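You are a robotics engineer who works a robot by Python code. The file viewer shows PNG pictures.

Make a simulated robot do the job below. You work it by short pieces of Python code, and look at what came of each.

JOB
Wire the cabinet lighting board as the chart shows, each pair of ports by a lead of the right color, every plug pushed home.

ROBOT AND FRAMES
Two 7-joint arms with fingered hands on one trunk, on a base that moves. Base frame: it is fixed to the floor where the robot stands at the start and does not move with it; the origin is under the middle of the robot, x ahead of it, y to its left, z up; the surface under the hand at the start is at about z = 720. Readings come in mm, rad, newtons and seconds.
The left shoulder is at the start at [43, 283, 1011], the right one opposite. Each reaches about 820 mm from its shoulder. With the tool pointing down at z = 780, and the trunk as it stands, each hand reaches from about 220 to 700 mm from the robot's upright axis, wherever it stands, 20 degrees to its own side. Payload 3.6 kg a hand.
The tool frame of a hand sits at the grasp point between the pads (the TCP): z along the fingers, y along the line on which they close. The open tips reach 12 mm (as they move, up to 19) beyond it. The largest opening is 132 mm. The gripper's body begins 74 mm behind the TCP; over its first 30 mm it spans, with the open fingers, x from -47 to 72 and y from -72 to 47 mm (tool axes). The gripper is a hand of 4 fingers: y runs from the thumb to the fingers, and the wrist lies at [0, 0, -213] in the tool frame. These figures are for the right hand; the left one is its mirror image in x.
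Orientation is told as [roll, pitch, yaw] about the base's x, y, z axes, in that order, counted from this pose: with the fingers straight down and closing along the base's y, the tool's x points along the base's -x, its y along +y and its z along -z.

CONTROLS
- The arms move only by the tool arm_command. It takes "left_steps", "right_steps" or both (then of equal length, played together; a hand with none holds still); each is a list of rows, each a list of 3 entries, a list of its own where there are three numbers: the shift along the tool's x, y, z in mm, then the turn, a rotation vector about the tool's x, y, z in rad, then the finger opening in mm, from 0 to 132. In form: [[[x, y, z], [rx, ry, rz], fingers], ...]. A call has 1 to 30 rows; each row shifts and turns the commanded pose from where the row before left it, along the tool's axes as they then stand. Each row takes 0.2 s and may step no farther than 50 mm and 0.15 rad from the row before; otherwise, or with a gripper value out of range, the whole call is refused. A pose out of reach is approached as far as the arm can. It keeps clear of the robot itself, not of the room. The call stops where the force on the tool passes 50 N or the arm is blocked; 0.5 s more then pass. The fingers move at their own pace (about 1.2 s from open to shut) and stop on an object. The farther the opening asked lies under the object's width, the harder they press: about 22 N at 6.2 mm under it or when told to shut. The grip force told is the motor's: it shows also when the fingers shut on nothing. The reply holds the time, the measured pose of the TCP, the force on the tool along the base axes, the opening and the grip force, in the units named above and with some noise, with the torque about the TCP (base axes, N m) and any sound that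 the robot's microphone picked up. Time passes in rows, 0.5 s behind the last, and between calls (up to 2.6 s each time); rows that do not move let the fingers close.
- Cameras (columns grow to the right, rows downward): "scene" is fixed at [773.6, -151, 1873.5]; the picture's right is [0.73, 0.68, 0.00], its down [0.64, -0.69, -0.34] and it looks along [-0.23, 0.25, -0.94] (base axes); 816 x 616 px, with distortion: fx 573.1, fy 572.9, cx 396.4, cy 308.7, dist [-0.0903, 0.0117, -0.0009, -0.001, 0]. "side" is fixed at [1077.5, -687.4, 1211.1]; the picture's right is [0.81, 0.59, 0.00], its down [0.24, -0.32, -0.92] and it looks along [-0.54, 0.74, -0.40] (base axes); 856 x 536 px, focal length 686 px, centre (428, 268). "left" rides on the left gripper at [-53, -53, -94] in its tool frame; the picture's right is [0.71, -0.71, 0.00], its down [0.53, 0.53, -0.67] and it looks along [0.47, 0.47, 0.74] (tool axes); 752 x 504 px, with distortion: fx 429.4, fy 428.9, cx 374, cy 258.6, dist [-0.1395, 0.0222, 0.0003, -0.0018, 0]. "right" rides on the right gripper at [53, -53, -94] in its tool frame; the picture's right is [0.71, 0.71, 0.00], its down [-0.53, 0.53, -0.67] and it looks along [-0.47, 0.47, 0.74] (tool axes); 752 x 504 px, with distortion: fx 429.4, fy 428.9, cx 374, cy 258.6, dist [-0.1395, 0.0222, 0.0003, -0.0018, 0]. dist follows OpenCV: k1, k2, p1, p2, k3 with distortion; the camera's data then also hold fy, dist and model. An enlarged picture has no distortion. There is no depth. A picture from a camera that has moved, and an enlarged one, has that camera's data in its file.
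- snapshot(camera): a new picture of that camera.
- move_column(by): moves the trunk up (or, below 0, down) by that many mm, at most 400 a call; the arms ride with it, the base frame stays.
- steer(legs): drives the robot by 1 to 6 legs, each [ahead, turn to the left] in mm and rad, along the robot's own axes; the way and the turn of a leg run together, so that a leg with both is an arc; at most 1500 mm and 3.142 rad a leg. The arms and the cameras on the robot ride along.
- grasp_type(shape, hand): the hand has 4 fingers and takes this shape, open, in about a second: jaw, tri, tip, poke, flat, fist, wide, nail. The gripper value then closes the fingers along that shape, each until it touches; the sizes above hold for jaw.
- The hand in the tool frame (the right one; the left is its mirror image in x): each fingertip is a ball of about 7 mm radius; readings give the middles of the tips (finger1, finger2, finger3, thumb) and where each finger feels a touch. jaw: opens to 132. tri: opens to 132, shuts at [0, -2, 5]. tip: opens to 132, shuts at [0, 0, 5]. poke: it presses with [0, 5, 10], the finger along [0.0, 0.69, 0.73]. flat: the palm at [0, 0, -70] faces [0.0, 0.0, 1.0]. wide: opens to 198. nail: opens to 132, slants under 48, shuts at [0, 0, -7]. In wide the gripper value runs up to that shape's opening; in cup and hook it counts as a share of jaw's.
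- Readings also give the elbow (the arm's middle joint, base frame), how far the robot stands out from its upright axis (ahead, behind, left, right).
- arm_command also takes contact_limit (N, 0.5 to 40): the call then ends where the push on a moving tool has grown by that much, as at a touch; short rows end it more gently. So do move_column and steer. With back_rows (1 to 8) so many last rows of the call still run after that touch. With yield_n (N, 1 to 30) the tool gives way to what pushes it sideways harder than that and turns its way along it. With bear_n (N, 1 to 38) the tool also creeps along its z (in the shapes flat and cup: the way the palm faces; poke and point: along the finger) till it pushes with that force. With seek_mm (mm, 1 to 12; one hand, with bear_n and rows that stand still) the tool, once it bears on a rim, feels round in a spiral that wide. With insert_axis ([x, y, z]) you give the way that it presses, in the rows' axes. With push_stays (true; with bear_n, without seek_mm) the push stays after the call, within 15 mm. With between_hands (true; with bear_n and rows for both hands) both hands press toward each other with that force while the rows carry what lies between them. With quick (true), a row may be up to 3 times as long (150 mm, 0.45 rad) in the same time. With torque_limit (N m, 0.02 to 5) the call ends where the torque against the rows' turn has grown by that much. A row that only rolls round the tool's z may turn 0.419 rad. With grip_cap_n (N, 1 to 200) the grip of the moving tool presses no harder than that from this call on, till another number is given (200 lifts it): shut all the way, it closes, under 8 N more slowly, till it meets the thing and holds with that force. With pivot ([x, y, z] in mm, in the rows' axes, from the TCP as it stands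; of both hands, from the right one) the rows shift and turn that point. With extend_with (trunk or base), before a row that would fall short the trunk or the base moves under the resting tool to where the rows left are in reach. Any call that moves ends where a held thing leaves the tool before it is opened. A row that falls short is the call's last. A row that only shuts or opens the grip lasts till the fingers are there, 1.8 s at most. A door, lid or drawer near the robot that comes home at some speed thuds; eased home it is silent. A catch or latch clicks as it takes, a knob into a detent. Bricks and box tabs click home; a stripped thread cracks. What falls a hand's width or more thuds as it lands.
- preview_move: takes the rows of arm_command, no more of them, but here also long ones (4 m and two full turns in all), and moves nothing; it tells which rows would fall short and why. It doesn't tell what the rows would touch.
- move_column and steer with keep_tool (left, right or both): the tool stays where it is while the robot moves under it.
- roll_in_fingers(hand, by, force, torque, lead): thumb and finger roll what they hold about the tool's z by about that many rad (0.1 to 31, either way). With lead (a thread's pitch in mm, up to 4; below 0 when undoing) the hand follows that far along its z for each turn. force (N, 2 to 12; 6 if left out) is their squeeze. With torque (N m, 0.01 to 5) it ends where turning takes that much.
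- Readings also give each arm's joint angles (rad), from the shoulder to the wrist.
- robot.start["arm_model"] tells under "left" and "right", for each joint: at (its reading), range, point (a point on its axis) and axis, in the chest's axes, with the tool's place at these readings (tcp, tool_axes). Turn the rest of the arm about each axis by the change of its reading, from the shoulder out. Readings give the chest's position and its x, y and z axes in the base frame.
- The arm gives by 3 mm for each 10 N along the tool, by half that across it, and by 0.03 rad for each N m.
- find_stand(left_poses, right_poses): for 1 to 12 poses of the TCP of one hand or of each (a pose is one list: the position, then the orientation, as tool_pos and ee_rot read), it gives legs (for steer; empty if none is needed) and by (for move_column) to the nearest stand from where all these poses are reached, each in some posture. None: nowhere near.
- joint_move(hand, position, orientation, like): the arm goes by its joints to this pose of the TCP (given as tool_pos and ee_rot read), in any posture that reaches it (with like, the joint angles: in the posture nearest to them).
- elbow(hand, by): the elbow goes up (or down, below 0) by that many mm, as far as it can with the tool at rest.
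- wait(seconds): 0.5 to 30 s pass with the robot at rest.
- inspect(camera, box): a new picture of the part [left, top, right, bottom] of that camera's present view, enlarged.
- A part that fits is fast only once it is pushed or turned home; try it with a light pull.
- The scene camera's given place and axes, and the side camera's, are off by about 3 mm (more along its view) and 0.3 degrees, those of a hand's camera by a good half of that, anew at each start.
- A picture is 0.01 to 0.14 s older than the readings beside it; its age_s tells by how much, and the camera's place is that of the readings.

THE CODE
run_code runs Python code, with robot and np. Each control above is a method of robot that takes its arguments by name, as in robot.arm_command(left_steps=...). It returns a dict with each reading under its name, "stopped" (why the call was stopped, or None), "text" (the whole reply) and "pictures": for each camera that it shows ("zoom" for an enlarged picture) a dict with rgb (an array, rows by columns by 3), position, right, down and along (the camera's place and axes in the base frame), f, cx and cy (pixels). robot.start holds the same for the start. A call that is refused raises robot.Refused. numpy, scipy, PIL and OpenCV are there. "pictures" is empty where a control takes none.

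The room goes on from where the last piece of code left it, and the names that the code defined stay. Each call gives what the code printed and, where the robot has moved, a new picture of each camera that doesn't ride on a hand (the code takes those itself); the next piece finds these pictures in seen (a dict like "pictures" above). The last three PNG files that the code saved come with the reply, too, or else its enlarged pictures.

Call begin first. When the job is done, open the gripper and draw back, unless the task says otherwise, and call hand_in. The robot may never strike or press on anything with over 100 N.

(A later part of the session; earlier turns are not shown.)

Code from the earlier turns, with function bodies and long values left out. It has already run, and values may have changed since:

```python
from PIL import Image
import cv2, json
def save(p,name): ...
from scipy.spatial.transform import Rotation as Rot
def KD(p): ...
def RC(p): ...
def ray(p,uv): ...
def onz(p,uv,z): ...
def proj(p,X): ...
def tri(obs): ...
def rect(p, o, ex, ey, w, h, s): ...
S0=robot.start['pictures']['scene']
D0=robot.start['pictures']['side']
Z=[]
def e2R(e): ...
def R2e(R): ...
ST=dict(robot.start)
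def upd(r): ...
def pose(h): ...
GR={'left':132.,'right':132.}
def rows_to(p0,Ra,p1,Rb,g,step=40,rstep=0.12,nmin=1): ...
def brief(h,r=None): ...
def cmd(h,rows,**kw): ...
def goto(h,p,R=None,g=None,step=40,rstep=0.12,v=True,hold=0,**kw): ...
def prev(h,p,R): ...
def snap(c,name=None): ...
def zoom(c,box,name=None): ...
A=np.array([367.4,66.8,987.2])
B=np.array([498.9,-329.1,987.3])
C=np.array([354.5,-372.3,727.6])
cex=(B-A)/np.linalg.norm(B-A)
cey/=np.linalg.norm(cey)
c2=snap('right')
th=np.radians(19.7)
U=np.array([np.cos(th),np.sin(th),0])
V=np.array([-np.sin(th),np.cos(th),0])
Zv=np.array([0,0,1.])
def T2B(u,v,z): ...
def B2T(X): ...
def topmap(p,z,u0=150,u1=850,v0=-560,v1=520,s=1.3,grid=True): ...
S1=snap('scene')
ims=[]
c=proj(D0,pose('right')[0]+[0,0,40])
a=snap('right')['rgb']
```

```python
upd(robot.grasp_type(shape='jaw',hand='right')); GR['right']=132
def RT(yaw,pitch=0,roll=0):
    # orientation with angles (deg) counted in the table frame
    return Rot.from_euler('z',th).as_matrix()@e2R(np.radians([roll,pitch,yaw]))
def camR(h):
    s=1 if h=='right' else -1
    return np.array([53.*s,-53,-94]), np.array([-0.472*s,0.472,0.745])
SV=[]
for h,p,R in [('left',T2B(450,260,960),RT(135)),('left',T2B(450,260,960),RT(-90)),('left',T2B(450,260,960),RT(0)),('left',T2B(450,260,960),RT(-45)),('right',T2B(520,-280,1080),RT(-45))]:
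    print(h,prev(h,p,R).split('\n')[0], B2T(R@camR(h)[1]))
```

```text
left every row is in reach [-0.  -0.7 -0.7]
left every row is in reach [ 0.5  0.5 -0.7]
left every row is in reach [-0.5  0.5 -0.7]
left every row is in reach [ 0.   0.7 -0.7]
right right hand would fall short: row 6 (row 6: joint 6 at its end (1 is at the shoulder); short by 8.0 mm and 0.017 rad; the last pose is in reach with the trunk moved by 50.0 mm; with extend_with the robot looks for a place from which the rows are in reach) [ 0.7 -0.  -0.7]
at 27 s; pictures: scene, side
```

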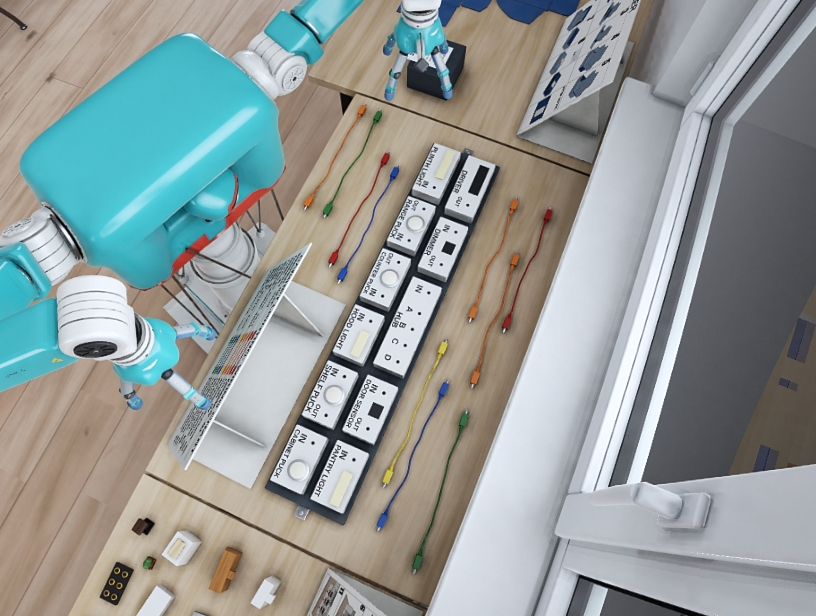

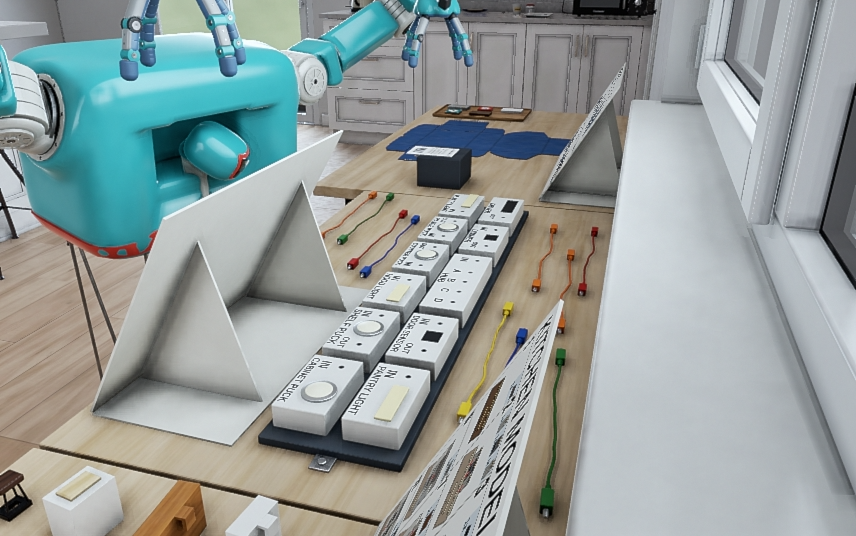

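```python
goto('left',T2B(430,230,930),RT(-135)); SV.append(snap('left','a.png'))
goto('left',T2B(520,330,900),RT(-200)) ; print(ST['text'].split('left_joint')[1][:200]); SV.append(snap('left','b.png'))
goto('left',T2B(520,200,900),RT(-135)) ; SV.append(snap('left','c.png'))
```

```text
left pos [326.4 360.7 930.1] rot [-0.002, 0.002, -2.011] F [-0.1, -0.4, 0.5] open 131.7 gf 0.2 stop None t 31.7
left pos [335.3 381.7 927.5] rot [0.0, 0.002, -2.188] F [0.0, -0.3, 0.0] open 131.7 gf 0.1 stop None t 32.8
 angles: [-0.759, 2.037, 1.105, 2.119, -1.131, 1.517, -3.012]
left_elbow: [104.3, 557.3, 1143.0]
left hand out of reach, approached as far as the arm can: row 2 (row 2: joint 7 at its end (1 is at the
left pos [422.  364.5 899.7] rot [0.0, 0.003, -2.018] F [0.0, 0.9, 0.4] open 131.7 gf 0.1 stop None t 33.9
at 34 s; pictures: scene, side, a.png, b.png, c.png
```

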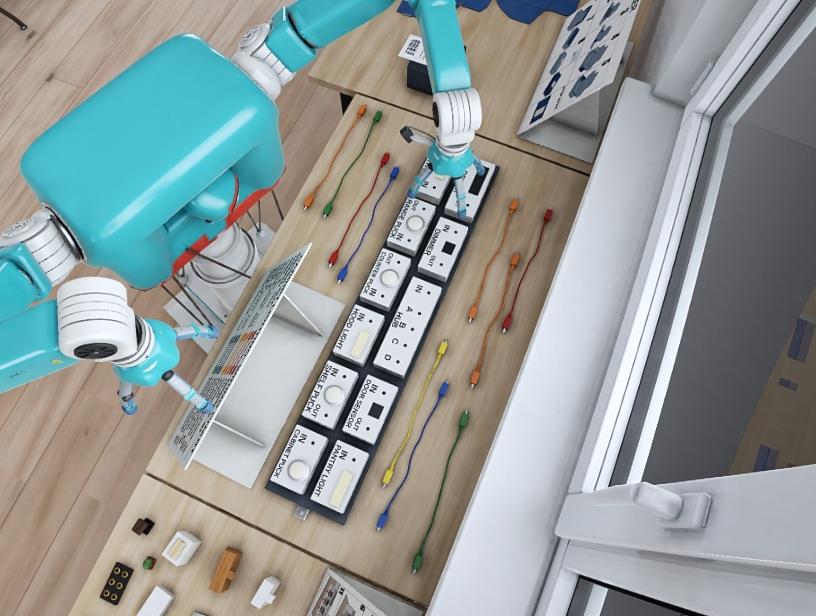

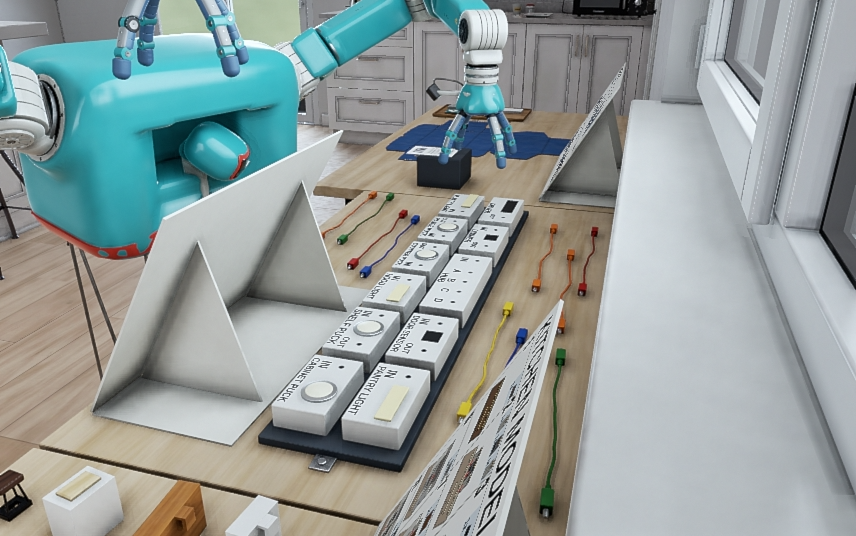

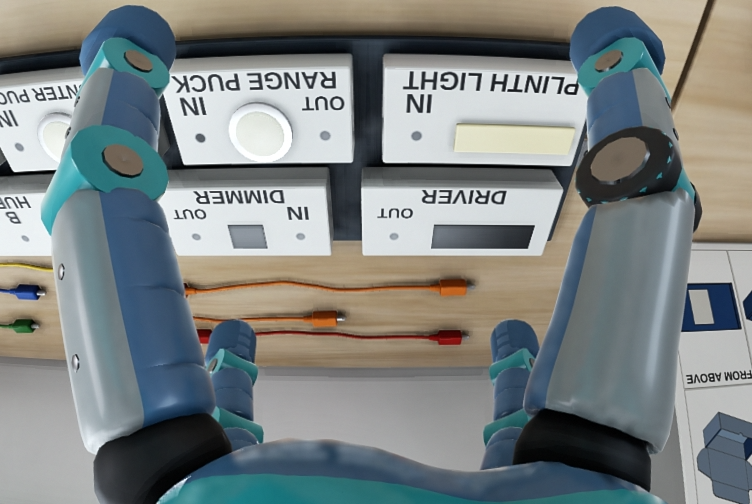

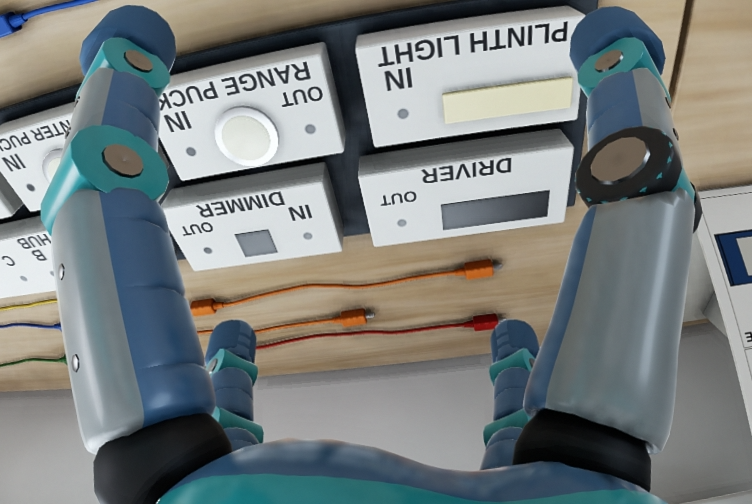

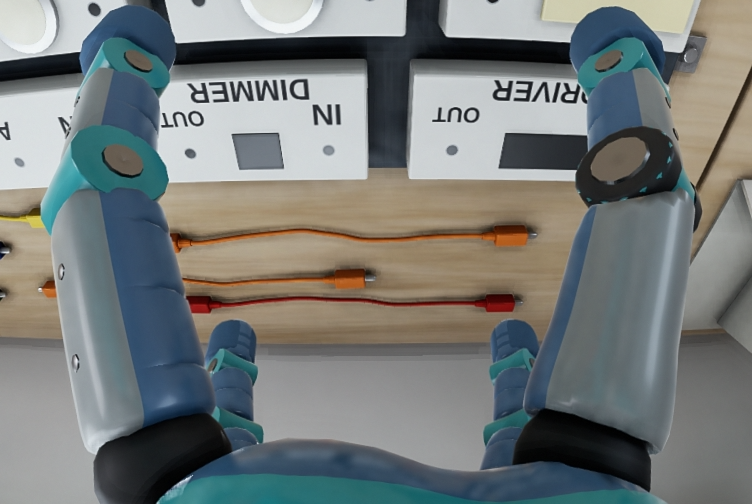

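```python
brief('right');brief('left');print(ST['chest position'],ST['chest axes'])
for nm,o in dict(drv=[(394,237),(404,222),(452,150)],dimin=[(301,237),(308,236),(329,150)],dimout=[(196,237),(208,250),(191,153)]).items():
    X,e=tri(list(zip(SV,o))); print(nm,B2T(X),e)
X,e=tri([(SV[0],(394,237)),(SV[2],(452,150)),(Z[0],(304,342))]);print(B2T(X),e)
X,e=tri([(SV[0],(416,136)),(SV[1],(403,113)),(Z[0],(156,264))]);print(B2T(X),e)
print('table far edge',B2T(onz(SV[2],(374,343),720)),B2T(onz(SV[0],(374,367),720)))
X,e=tri([(SV[0],(450,338)),(SV[2],(499,302)),(Z[0],(663,381))]);print('red',B2T(X),e)
PN=['DRV_OUT','DIM_IN','DIM_OUT','HUB_IN','HUB_A','HUB_B','HUB_C','HUB_D','DOOR_IN','DOOR_OUT','PAN_IN','PLI_IN','RNG_OUT','RNG_IN','CNT_OUT','CNT_IN','HOOD_IN','SHF_IN','SHF_OUT','CAB_IN']
px=[(330,371),(427,371),(540,371),(633,372),(699,372),(749,372),(799,373),(849,373),(941,373),(1043,373),(1128,374),(313,485),(393,485),(506,485),(581,486),(693,486),(773,486),(942,487),(1054,487),(1132,488)]
P0={}
for n,(x,y) in zip(PN,px):
    X=T2B(850-y/1.3,520-x/1.3,730); P0[n]=onz(S1,proj(S1,X),764); print(n,B2T(P0[n]))
```

```text
right pos [ 420.4 -229.8 1119.5] rot [0.001, -0.003, -0.002] F [0.4, -0.5, 0.7] open 131.8 gf 0.1 stop None t 33.9
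left pos [422.  364.5 899.7] rot [0.0, 0.003, -2.018] F [0.0, 0.9, 0.4] open 131.7 gf 0.1 stop None t 33.9
[21.9, 0.1, 1011.1] [[0.9945, 0.0, -0.1047], [-0.0001, 1.0, -0.0003], [0.1047, 0.0003, 0.9945]]
drv [564.3 246.8 763.2] [array([1. , 0.6]), array([-1. , -0.9]), array([-0.3,  0.4])]
dimin [562.1 174.3 766.5] [array([0.3, 1.2]), array([-0. , -1.1]), array([-0.6, -0.1])]
dimout [563.1  90.2 764.4] [array([0.8, 1. ]), array([ 0. , -1.1]), array([-1.4,  0.1])]
[567.8 247.9 758.5] [array([1.9, 0.3]), array([-0.4,  1.8]), array([-3.3,  2.1])]
[482.2 259.1 759.1] [array([1.2, 2.4]), array([1.7, 0.2]), array([-4.6,  2.9])]
table far edge [807.4 200.  720. ] [805.2 231.3 720. ]
red [742.9 318.9 723.9] [array([1.2, 0.2]), array([0.7, 1.2]), array([-3.,  4.])]
DRV_OUT [567.9 246.2 764. ]
DIM_IN [567.9 173.8 764. ]
DIM_OUT [567.9  89.5 764. ]
HUB_IN [567.2  20.  764. ]
HUB_A [567.2 -29.2 764. ]
HUB_B [567.2 -66.5 764. ]
HUB_C [ 566.4 -103.9  764. ]
HUB_D [ 566.4 -141.2  764. ]
DOOR_IN [ 566.4 -209.8  764. ]
DOOR_OUT [ 566.4 -286.   764. ]
PAN_IN [ 565.7 -349.4  764. ]
PLI_IN [482.9 258.9 764. ]
RNG_OUT [482.9 199.2 764. ]
RNG_IN [482.9 114.8 764. ]
CNT_OUT [482.1  58.8 764. ]
CNT_IN [482.1 -24.7 764. ]
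HOOD_IN [482.1 -84.5 764. ]
SHF_IN [ 481.4 -210.6  764. ]
SHF_OUT [ 481.4 -294.2  764. ]
CAB_IN [ 480.6 -352.4  764. ]
at 34 s; pictures: none, as the robot has not moved
```

```python
goto('left',[400,330,1080],RT(-90))
r=upd(robot.steer(legs=[[0,float(th)]])); print(r['text'])
print(B2T(pose('left')[0]),B2T(pose('right')[0]))
```

```text
left pos [ 400.2  328.9 1078.9] rot [0.001, 0.0, -1.223] F [-1.2, -0.2, 0.4] open 131.7 gf 0.0 stop None t 35.7
clock: 37.4
left_tool_pos: [270.3, 429.6, 1080.5]
left_ee_rot: [-0.002, -0.002, -0.882]
left_contact_force: [0.6, -0.3, 0.2]
left_torque: [0.02, -0.02, -0.02]
left_opening: 131.7
left_grasp_force: 0.1
left_shape: jaw
left_fingertips: [[-73.9, 0.0, 5.0], [0.4, 73.0, 5.2], [72.4, 0.2, 5.3], [0.7, -73.0, 4.7]]
left_joint angles: [-0.555, 2.419, 1.133, 1.583, -0.853, 1.756, -2.155]
left_elbow: [-4.8, 488.1, 1221.5]
right_tool_pos: [478.8, -88.6, 1119.4]
right_ee_rot: [0.0, -0.004, 0.351]
right_contact_force: [0.1, 0.1, 0.5]
right_torque: [-0.03, -0.01, -0.04]
right_opening: 131.8
right_grasp_force: 0.1
right_shape: jaw
right_fingertips: [[73.1, 0.2, 4.4], [0.1, 73.3, 5.8], [-73.1, -0.6, 4.8], [1.2, -72.4, 4.7]]
right_joint angles: [2.241, 1.164, -1.403, 1.573, 2.197, -1.904, -0.588]
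right_elbow: [392.7, -343.1, 1226.8]
trunk travel left (down, up): [-289.0, 386.0]
robot x, y, heading: [3.6, -15.0, 0.347]
stands out: [502.0, 254.0, 557.0, 509.0]
chest position: [26.8, -5.9, 1012.3]
chest axes: [[0.9359, 0.3363, -0.1046], [-0.3381, 0.9411, -0.0001], [0.0984, 0.0355, 0.9945]]
[ 399.3  313.3 1080.5] [ 420.9 -244.8 1119.4]
at 37 s; pictures: scene, side
```

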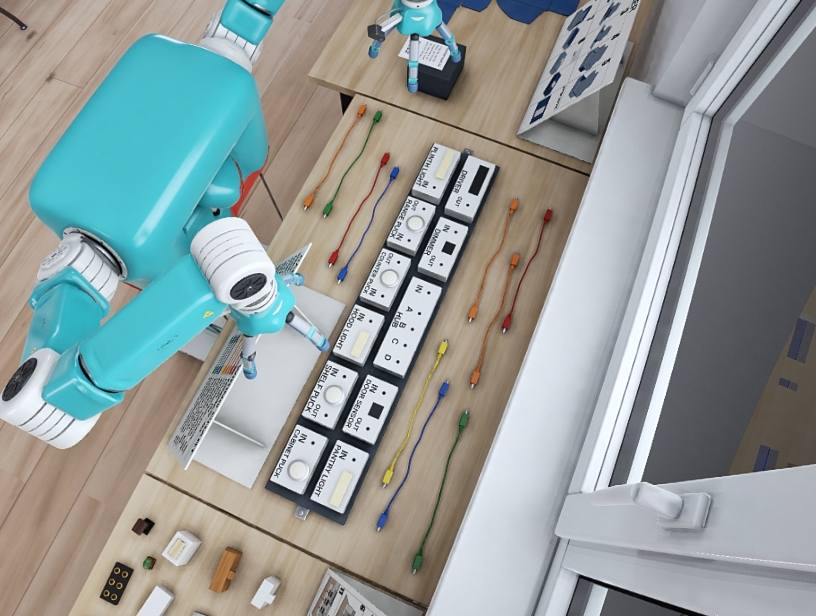

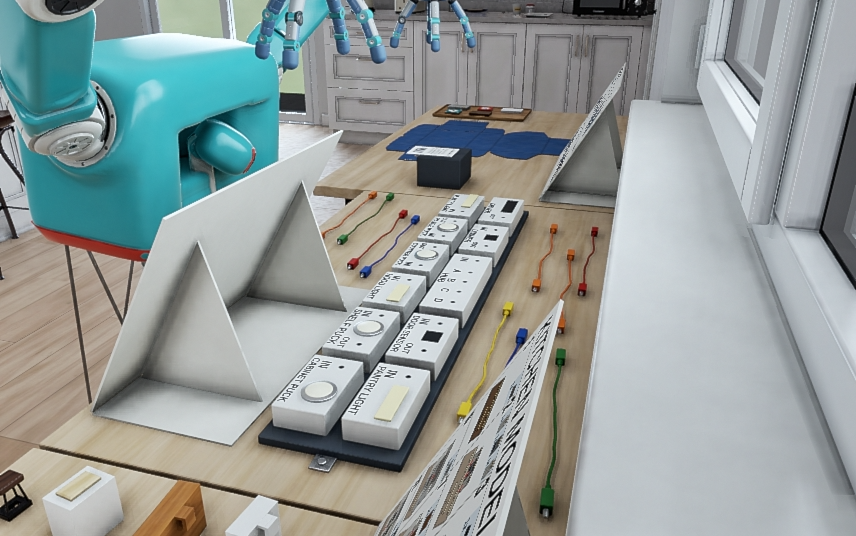

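```python
def fs(h,p,R):
    return robot.find_stand(**{h+'_poses':[list(map(float,p))+list(map(float,R2e(R)))]})
for h,u,v,z,yaw,roll in [('right',750,-470,730,-90,0),('right',730,-190,730,-90,0),('right',660,-430,730,-90,0),('right',637,-70,730,-90,0),('right',566,-350,785,0,0),('right',481,-350,785,0,0),('left',742,318,730,-90,0),('left',742,35,730,-90,0),('left',660,30,730,-90,0),('left',233,415,730,-90,0),('left',230,125,730,-90,0),('left',566,-140,785,-90,0)]:
    print(h,u,v,prev(h,T2B(u,v,z),RT(yaw)).split('\n')[0][:330])
    r=fs(h,T2B(u,v,z),RT(yaw)); print('    ',r['text'][:200])
```

```text
right 750 -470 right hand would fall short: row 11, 12, 13, 14 (row 11: the arm is stretched; short by 39.0 mm and 0.105 rad; no clear posture reaches the last pose from here; it does with the base 200.0 mm ahead and 0.0 to the left; with extend_with the robot looks for a place from which the rows are in reach)
     legs: [[0.0, -1.25], [237.2, 0.0], [0.0, 2.297]]
by: 100.0
right 730 -190 right hand would fall short: row 11, 12, 13, 14 (row 11: the arm is stretched; short by 4.0 mm and 0.017 rad; no clear posture reaches the last pose from here; it does with the base 100.0 mm ahead and 0.0 to the left and the trunk moved by -150.0; with extend_with the robot looks for a place from which the rows are in reach)
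     legs: [[0.0, 1.047]]
by: 0.0
right 660 -430 right hand would fall short: row 14 (row 14: the arm is stretched; short by 21.0 mm and 0.07 rad; the last pose is in reach with the trunk moved by -50.0 mm; with extend_with the robot looks for a place from which the rows are in reach)
     legs: [[0.0, -0.785], [106.1, 0.0], [0.0, 1.047]]
by: 0.0
right 637 -70 right hand would fall short: row 14 (row 14: the arm is stretched; short by 25.0 mm and 0.087 rad; the last pose is in reach with the trunk moved by -100.0 mm; with extend_with the robot looks for a place from which the rows are in reach)
     legs: [[75.0, 0.0], [0.0, 0.262]]
by: 0.0
right 566 -350 every row is in reach
     legs: [[75.0, 0.0]]
by: 0.0
right 481 -350 every row is in reach
     legs: []
by: 0.0
left 742 318 left hand would fall short: row 4, 5, 6, 7, 8, 9, 10, 11, 12, 13 (row 4: joint 1, 2 at its end (1 is at the shoulder); short by 11.0 mm and 0.0 rad; no clear posture reaches the last pose from here; it does with the base 100.0 mm ahead and 0.0 to the left and the trunk moved by -150.0; with extend_with the robot looks for a plac
     legs: [[75.0, 0.0], [0.0, -1.047]]
by: 0.0
left 742 35 left hand would fall short: row 3, 4, 5, 6, 7, 8, 9, 10, 11, 12, 13, 14, 15 (row 3: joint 2 at its end (1 is at the shoulder); short by 20.0 mm and 0.017 rad; no clear posture reaches the last pose from here; it does with the base 200.0 mm ahead and 0.0 to the left; with extend_with the robot looks for a place from which the row
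     legs: [[75.0, 0.0], [0.0, -1.047]]
by: 0.0
left 660 30 left hand would fall short: row 3, 4, 5, 6, 7, 8, 9, 10, 11, 12, 13, 14 (row 3: joint 2 at its end (1 is at the shoulder); short by 9.0 mm and 0.0 rad; the last pose is in reach with the trunk moved by -200.0 mm; with extend_with the robot looks for a place from which the rows are in reach)
     legs: [[75.0, 0.0], [0.0, -0.524]]
by: 0.0
left 233 415 every row is in reach
     legs: []
by: 0.0
left 230 125 left hand would fall short: row 8, 9, 10, 11 (row 8: joint 1, 2 at its end (1 is at the shoulder); short by 11.0 mm and 0.0 rad; the last pose is in reach with the trunk moved by 50.0 mm; with extend_with the robot looks for a place from which the rows are in reach)
     legs: []
by: 100.0
left 566 -140 left hand would fall short: row 3, 4, 5, 6, 7, 8, 9, 10, 11, 12, 13, 14, 15 (row 3: joint 2 at its end (1 is at the shoulder); short by 19.0 mm and 0.017 rad; no clear posture reaches the last pose from here; it does with the base 200.0 mm ahead and 0.0 to the left; it does with the tool turned by [-0.227, -0.471, 0.0] rad about
     legs: [[0.0, -1.107], [167.7, 0.0], [0.0, 0.845]]
by: 0.0
at 37 s; pictures: scene, side
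```

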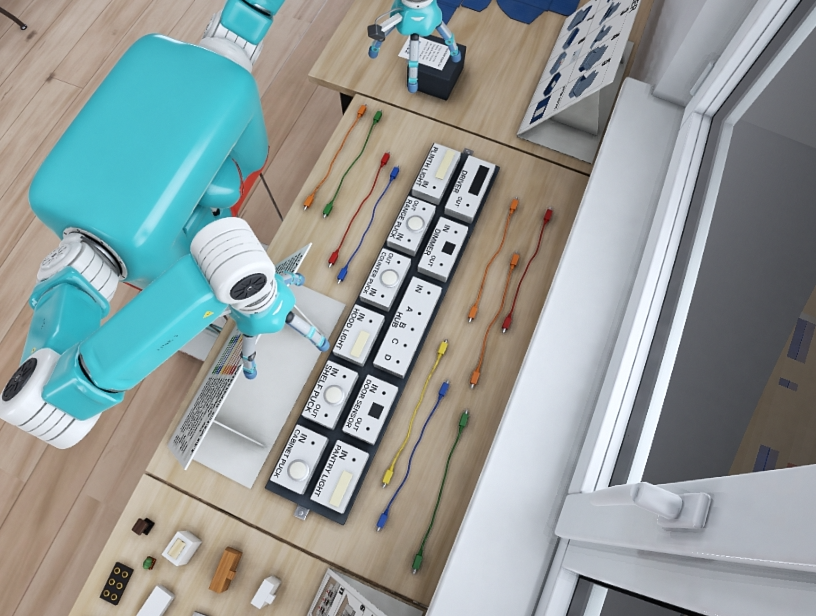

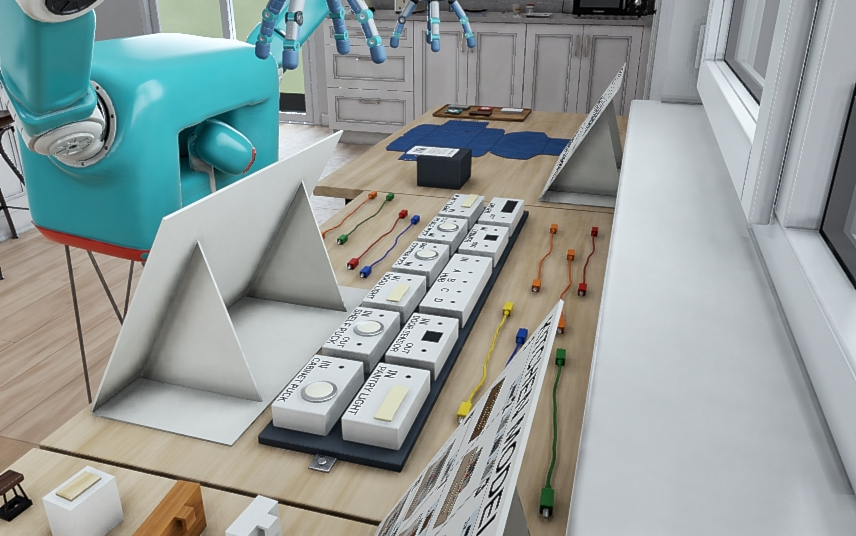

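```python
zoom('side',[0,150,320,480],'a.png')
print(prev('left',T2B(380,330,1000),RT(0)))
goto('left',T2B(380,330,1000),RT(0))
goto('left',T2B(350,330,960),RT(75)); print(ST['left_joint angles'])
lb=snap('left','b.png')
```

```text
every row is in reach
left fingertips at the last pose, as now bent (base frame): [[315.0, 464.0, 994.0], [222.0, 508.0, 994.0], [178.0, 415.0, 994.0], [271.0, 371.0, 994.0]]
left pos [247.5 439.4 998.1] rot [0.005, -0.004, 0.345] F [0.0, 0.0, 0.3] open 131.7 gf 0.1 stop None t 40.0
left pos [217.1 429.1 959.5] rot [0.005, 0.0, 1.655] F [-0.2, 0.1, 0.4] open 131.7 gf 0.0 stop None t 42.6
[-0.318, 2.25, 0.693, 2.066, -0.927, 1.415, 0.464]
at 43 s; pictures: scene, side, a.png, b.png
```

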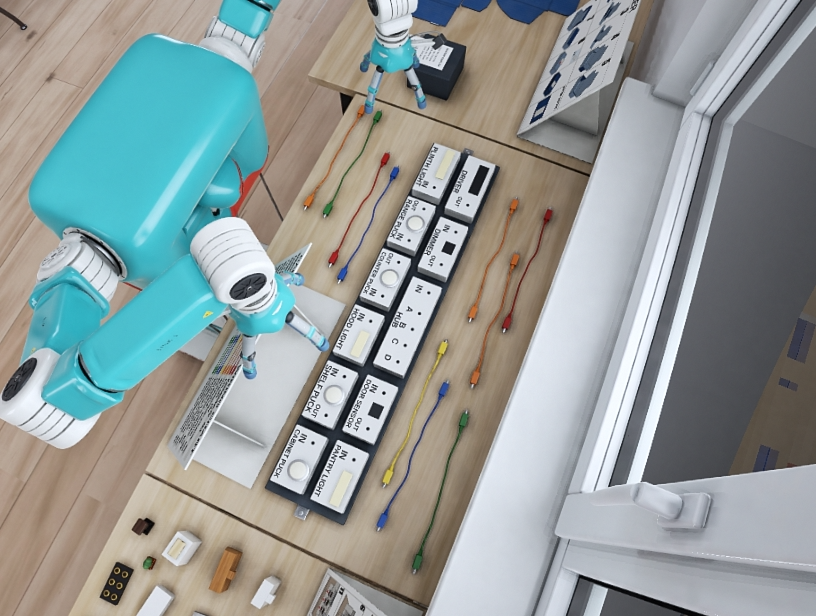

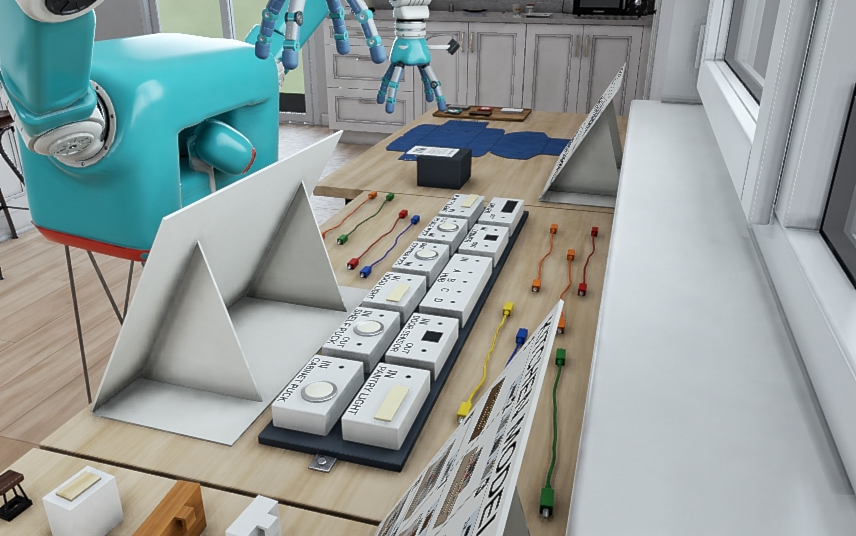

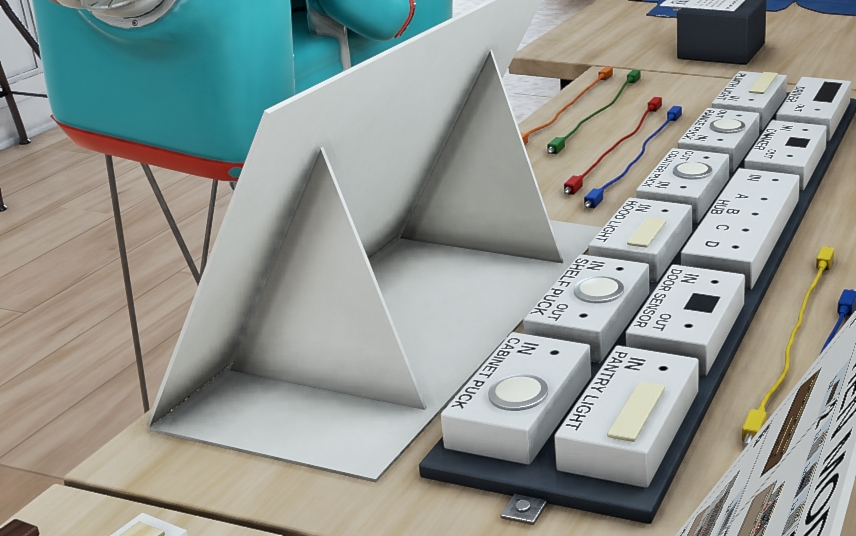

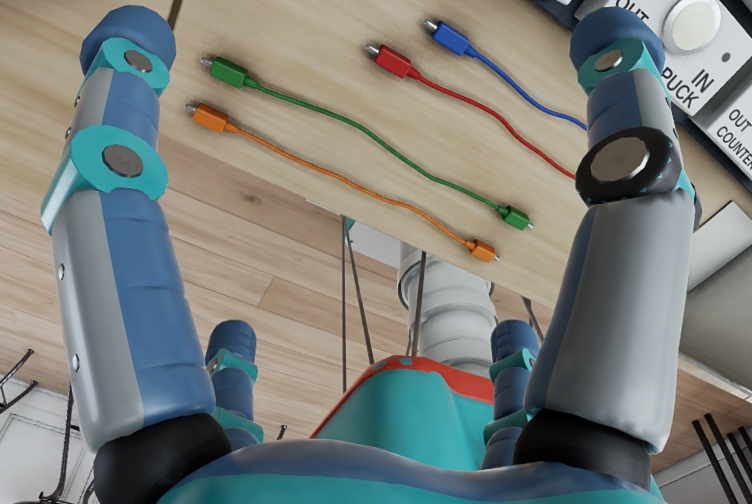

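```python
print(prev('left',T2B(200,520,930),RT(125,0,0)))
goto('left',T2B(220,520,930),RT(115)); print(ST['left_joint angles'])
lb2=snap('left','b.png')
```

```text
every row is in reach
left fingertips at the last pose, as now bent (base frame): [[-46.0, 599.0, 924.0], [-29.0, 498.0, 924.0], [73.0, 515.0, 925.0], [56.0, 616.0, 924.0]]
left pos [ 31.6 562.3 930.1] rot [-0.003, 0.006, 2.351] F [0.3, 0.1, 0.0] open 131.7 gf 0.0 stop None t 44.2
[-0.714, 1.408, 1.258, 2.135, -1.323, 1.979, 0.742]
at 44 s; pictures: scene, side, b.png
```

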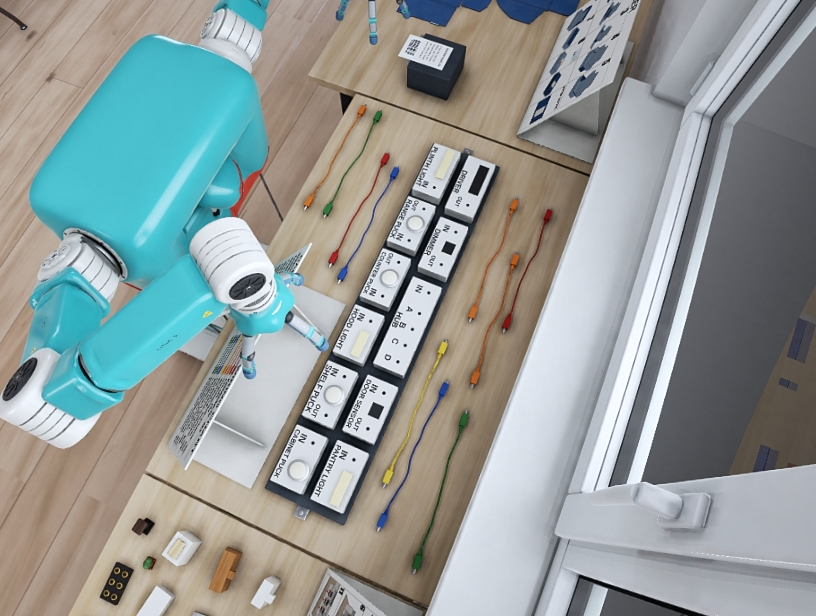

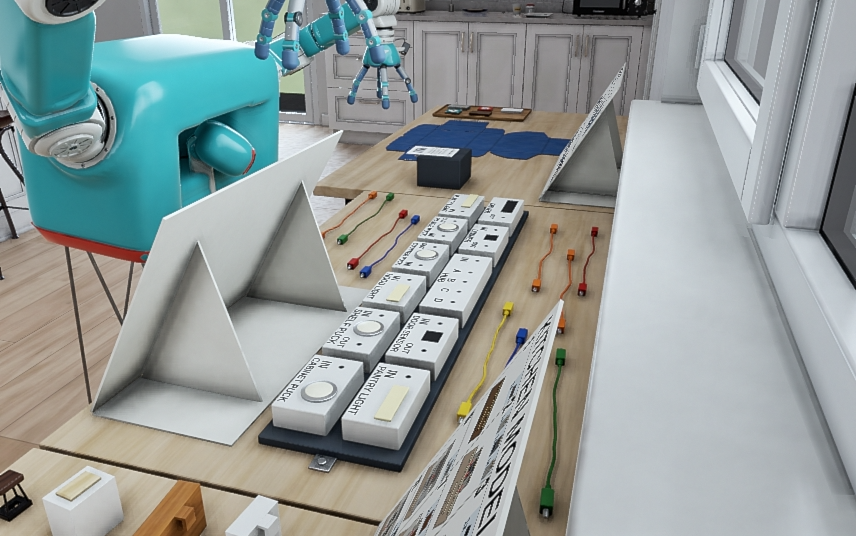

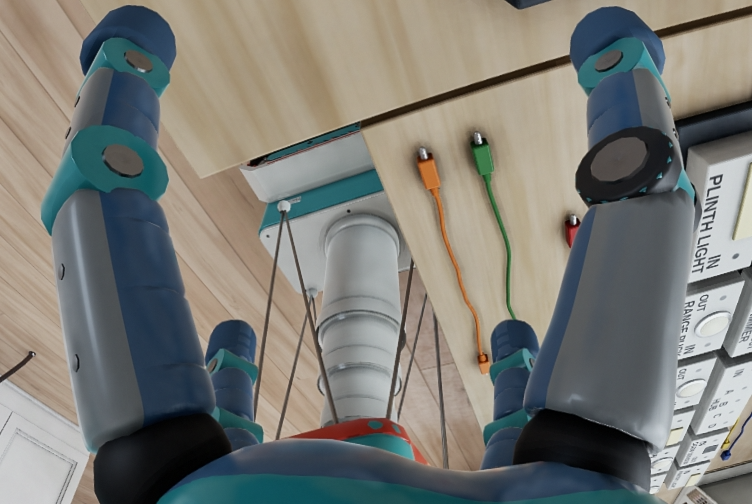

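```python
X,e=tri([(lb,(413,357)),(lb2,(388,420))]);print('rod top',B2T(X),e)
def plane(p,a,b):
    n=np.cross(ray(p,a)[0],ray(p,b)[0]); n/=np.linalg.norm(n); return n,n@p['position']
S2=seen['scene']
pl=[plane(lb,(413,357),(423,252)),plane(lb2,(388,420),(412,265)),plane(S2,(260,172),(283,220))]
for z in (300,500,690,720,800):
    M=np.array([n[:2] for n,d in pl]);b=np.array([d-n[2]*z for n,d in pl]); s=np.linalg.lstsq(M,b,rcond=None); print(z,B2T(np.r_[s[0],z]),s[1])
print('table edge',B2T(onz(lb2,(362,128),720)),B2T(onz(lb2,(460,375),720)),'next table',B2T(onz(lb2,(200,178),720)))
X,e=tri([(S2,(243,187)),(seen['side'],(252,156))]);print('head',B2T(X),e)
print(B2T(np.r_[ST['robot x, y, heading'][:2],0]))
AM=robot.start['arm_model']
def chest():
    return np.array(ST['chest position'],float),np.array(ST['chest axes'],float).T
def fk(h,q,ch=None):
    m=AM[h]; c,Rc=ch if ch is not None else chest()
    R=np.eye(3);t=np.zeros(3);pts=[];axs=[]
    for i in range(7):
        a=np.array(m['axis'][i]);a=a/np.linalg.norm(a);p=np.array(m['point'][i])
        pts.append(R@p+t);axs.append(R@a)
        Ri=Rot.from_rotvec(a*(q[i]-m['at'][i])).as_matrix()
        t=R@(p-Ri@p)+t;R=R@Ri
    tcp=R@np.array(m['tcp'])+t; Rt=R@np.array(m['tool_axes']).T
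    return c+Rc@tcp,Rc@Rt,c+np.array(pts)@Rc.T,np.array(axs)@Rc.T
for h in('left','right'):
    p,R,pts,ax=fk(h,ST[h+'_joint angles']); print(p-pose(h)[0],Rot.from_matrix(R.T@pose(h)[1]).as_rotvec()*1000,pts[3]-ST[h+'_elbow']); print(np.array([B2T(x) for x in pts]))
```

```text
rod top [ 95.2 132.5 778.1] [array([-0. , -1.1]), array([-0.4,  0.9])]
300 [176.6 104.2 300. ] [24.4]
500 [145.6 119.4 500. ] [25.1]
690 [116.2 133.9 690. ] [25.8]
720 [111.5 136.1 720. ] [25.9]
800 [ 99.1 142.2 800. ] [26.2]
table edge [189.1 461.8 720. ] [186.4 107.2 720. ] next table [ 48.3 469.1 720. ]
head [163.3  23.2 912.8] [array([-2.6, -0.1]), array([2.9, 0.6])]
[ -1.8 -15.3   0. ]
[-0.3  0.6  1.2] [-3.2  0.3 -2.1] [ 0.5 -0.9  1.2]
[[  41.7  199.6 1009.9]
 [  29.   266.1 1016. ]
 [   1.1  355.4 1013.5]
 [ -39.4  571.9 1021. ]
 [  46.8  574.2 1064.9]
 [ 217.5  520.  1144.1]
 [ 217.9  519.9 1089.1]]
[-0.7 -0.2  2.5] [ 0.4 -1.5  0.4] [0.6 1.9 2. ]
[[  42.2 -229.5 1009.9]
 [  61.1 -287.9 1039.3]
 [ 114.4 -344.7 1091.3]
 [ 253.8 -454.  1222.3]
 [ 318.  -399.2 1269.2]
 [ 419.6 -245.  1334.7]
 [ 419.7 -244.8 1279.7]]
at 44 s; pictures: none, as the robot has not moved
```

```python
goto('left',T2B(380,350,1000),RT(20))
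goto('left',T2B(430,280,1000),RT(-60))
goto('right',T2B(450,-260,1070),RT(0))
r=upd(robot.move_column(by=100)); print(r['text'])
print(B2T(ST['chest position']))
```

```text
left pos [240.2 457.  998.9] rot [0.001, 0.002, 0.686] F [0.3, 0.1, -0.4] open 131.7 gf 0.1 stop None t 47.5
left pos [311.1 409.8 999.5] rot [0.0, -0.001, -0.703] F [-1.4, 0.2, 0.1] open 131.7 gf 0.1 stop None t 50.3
right pos [ 512.1  -91.7 1070.5] rot [0.0, -0.001, 0.344] F [1.3, -1.1, -0.2] open 131.8 gf 0.0 stop None t 51.2
clock: 52.9
left_tool_pos: [311.0, 410.0, 1099.7]
left_ee_rot: [-0.001, 0.002, -0.699]
left_contact_force: [0.3, -1.1, 0.1]
left_torque: [0.03, 0.02, 0.03]
left_opening: 131.7
left_grasp_force: 0.1
left_shape: jaw
left_fingertips: [[-73.9, 0.0, 5.0], [0.4, 73.0, 5.2], [72.4, 0.2, 5.3], [0.7, -73.0, 4.7]]
left_joint angles: [-0.764, 2.56, 1.063, 1.606, -0.866, 1.491, -1.974]
left_elbow: [26.8, 471.2, 1318.4]
right_tool_pos: [512.3, -92.6, 1168.9]
right_ee_rot: [0.0, 0.001, 0.343]
right_contact_force: [-0.2, -0.5, 0.7]
right_torque: [0.03, -0.02, -0.02]
right_opening: 131.8
right_grasp_force: 0.0
right_shape: jaw
right_fingertips: [[73.1, 0.2, 4.4], [0.1, 73.3, 5.8], [-73.1, -0.6, 4.8], [1.2, -72.4, 4.7]]
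right_joint angles: [1.808, 1.07, -1.026, 1.541, 1.936, -2.007, -0.578]
right_elbow: [420.2, -333.1, 1253.2]
trunk travel left (down, up): [-389.0, 286.0]
robot x, y, heading: [3.5, -15.1, 0.347]
stands out: [531.0, 256.0, 531.0, 516.0]
chest position: [13.8, -10.5, 1112.9]
chest axes: [[0.9402, 0.3378, -0.0438], [-0.3381, 0.9411, -0.0001], [0.0412, 0.0149, 0.999]]
[   9.5  -14.5 1112.9]
at 53 s; pictures: scene, side
```

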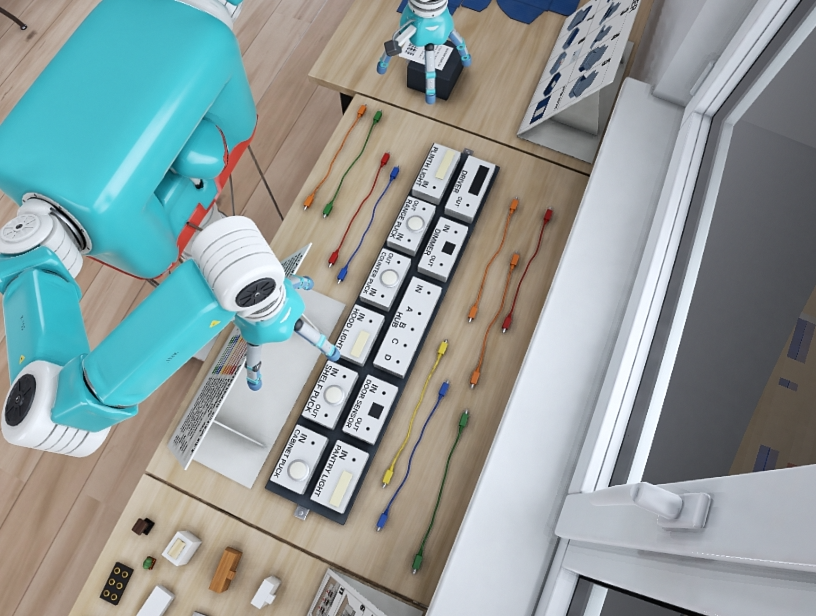

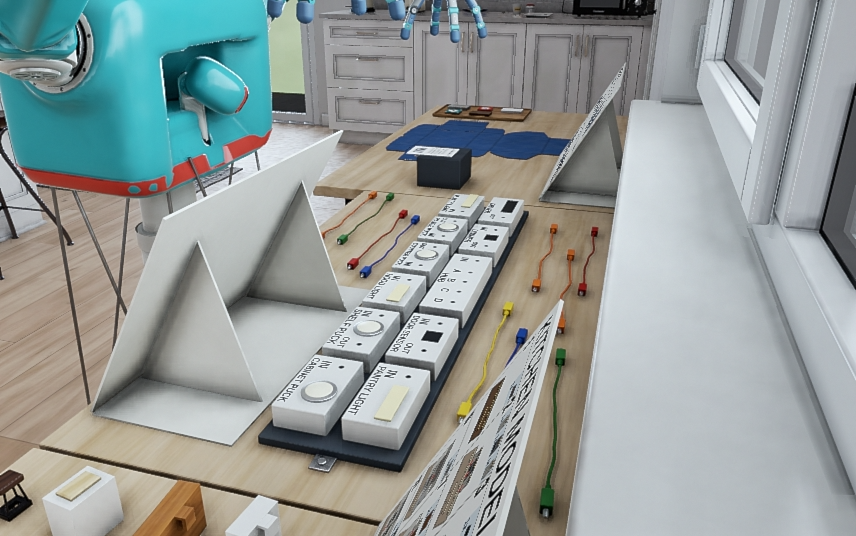

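```python
r=upd(robot.steer(legs=[[35,0]])); print(r['stopped'],B2T(np.r_[ST['robot x, y, heading'][:2],0]),ST['robot x, y, heading'])
CW=np.linalg.norm(B-A);CH=298
def dchart(X):
    X=np.atleast_2d(X); a=np.clip((X-A)@cex,0,CW); b=np.clip((X-A)@cey,0,CH)
    return np.linalg.norm(X-(A+a[:,None]*cex+b[:,None]*cey),axis=1)
def dsill(X):
    X=np.atleast_2d(X); du=np.maximum(779-X@U,0); dz=np.maximum(X[:,2]-957,0); return np.hypot(du,dz)
def seg(a,b,n=12): return a+np.linspace(0,1,n)[:,None]*(b-a)
def links(h,q=None,ch=None):
    p,R,pts,ax=fk(h,ST[h+'_joint angles'] if q is None else q,ch)
    cam=p+R@(camR(h)[0]*[1.15,1.15,1.15])
    return dict(upper=(seg(pts[1],pts[3]),58),fore=(seg(pts[3],pts[5]),48),hand=(seg(pts[5],p-R[:,2]*40),50),cam=(cam[None],25))
def clear(h,q=None,ch=None):
    L=links(h,q,ch)
    return {k:(int(dchart(X).min()-r),int(dsill(X).min()-r)) for k,(X,r) in L.items()}
def tp(h): return B2T(pose(h)[0])
def brief(h,r=None):
    p,R=pose(h); e=np.degrees(R2e(Rot.from_euler('z',-th).as_matrix()@R))
    c=clear(h)
    print(h[0],B2T(p),'rpy',e,'F',B2T(ST[h+'_contact_force']),'op',ST[h+'_opening'],'gf',ST[h+'_grasp_force'],'clr',min(v[0] for v in c.values()),min(v[1] for v in c.values()),'q',np.round(ST[h+'_joint angles'],1),'STOP '+str(ST['stopped']) if ST.get('stopped') else '', 'SHORT' if 'out of reach' in ST['text'] else '')
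VL=[]
for (u,v,z,yaw,pi,ro) in [(470,200,920,-100,0,0),(480,80,900,-100,0,0),(520,180,880,-45,0,0),(540,100,880,0,0,0),(540,250,880,45,0,0),(520,150,880,110,0,0),(520,90,900,110,0,0)]:
    goto('left',T2B(u,v,z),RT(yaw,pi,ro)); VL.append(snap('left'))
Image.fromarray(np.vstack([np.hstack([VL[1]['rgb'],VL[3]['rgb']]),np.hstack([VL[4]['rgb'],VL[6]['rgb']])])).save('a.png')
```

```text
None [ 37.3 -16.1   0. ] [40.5, -2.6, 0.348]
l [ 465.2  250.9 1031. ] rpy [ -0.1  -0.2 -75.7] F [0.5 0.2 0.7] op 131.7 gf 0.0 clr 263 284 q [-1.2  2.6  1.4  1.7 -1.1  1.5 -2. ]  SHORT
l [ 465.4  248.9 1028.5] rpy [ -0.2  -0.3 -75.6] F [-0.5 -0.7  0. ] op 131.7 gf 0.0 clr 260 283 q [-1.2  2.6  1.4  1.7 -1.1  1.4 -2. ]  SHORT
l [ 464.4  249.7 1026.1] rpy [  0.4  -0.7 -75.5] F [-0.1  0.8 -0.3] op 131.7 gf 0.1 clr 259 283 q [-1.2  2.6  1.4  1.7 -1.1  1.4 -2. ]  SHORT
l [ 465.5  247.8 1024.4] rpy [  0.3  -0.7 -74.6] F [ 0.9  0.8 -0.4] op 131.7 gf 0.1 clr 257 282 q [-1.2  2.6  1.4  1.7 -1.1  1.4 -2. ]  SHORT
l [ 466.1  248.2 1019.3] rpy [  0.4  -1.  -70.8] F [ 0.   0.1 -0.5] op 131.7 gf 0.0 clr 255 280 q [-1.2  2.6  1.4  1.7 -1.1  1.4 -2. ]  SHORT
l [ 466.7  248.6 1017.6] rpy [  0.9  -0.9 -74.2] F [0.5 0.3 0.2] op 131.7 gf 0.1 clr 254 280 q [-1.2  2.6  1.4  1.7 -1.1  1.4 -2. ]  SHORT
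l [ 465.8  246.1 1016.3] rpy [  0.7  -1.4 -77.3] F [-0.1  1.   0.3] op 131.7 gf 0.1 clr 254 280 q [-1.2  2.6  1.4  1.8 -1.1  1.4 -2.1]  SHORT
at 59 s; pictures: scene, side, a.png
```

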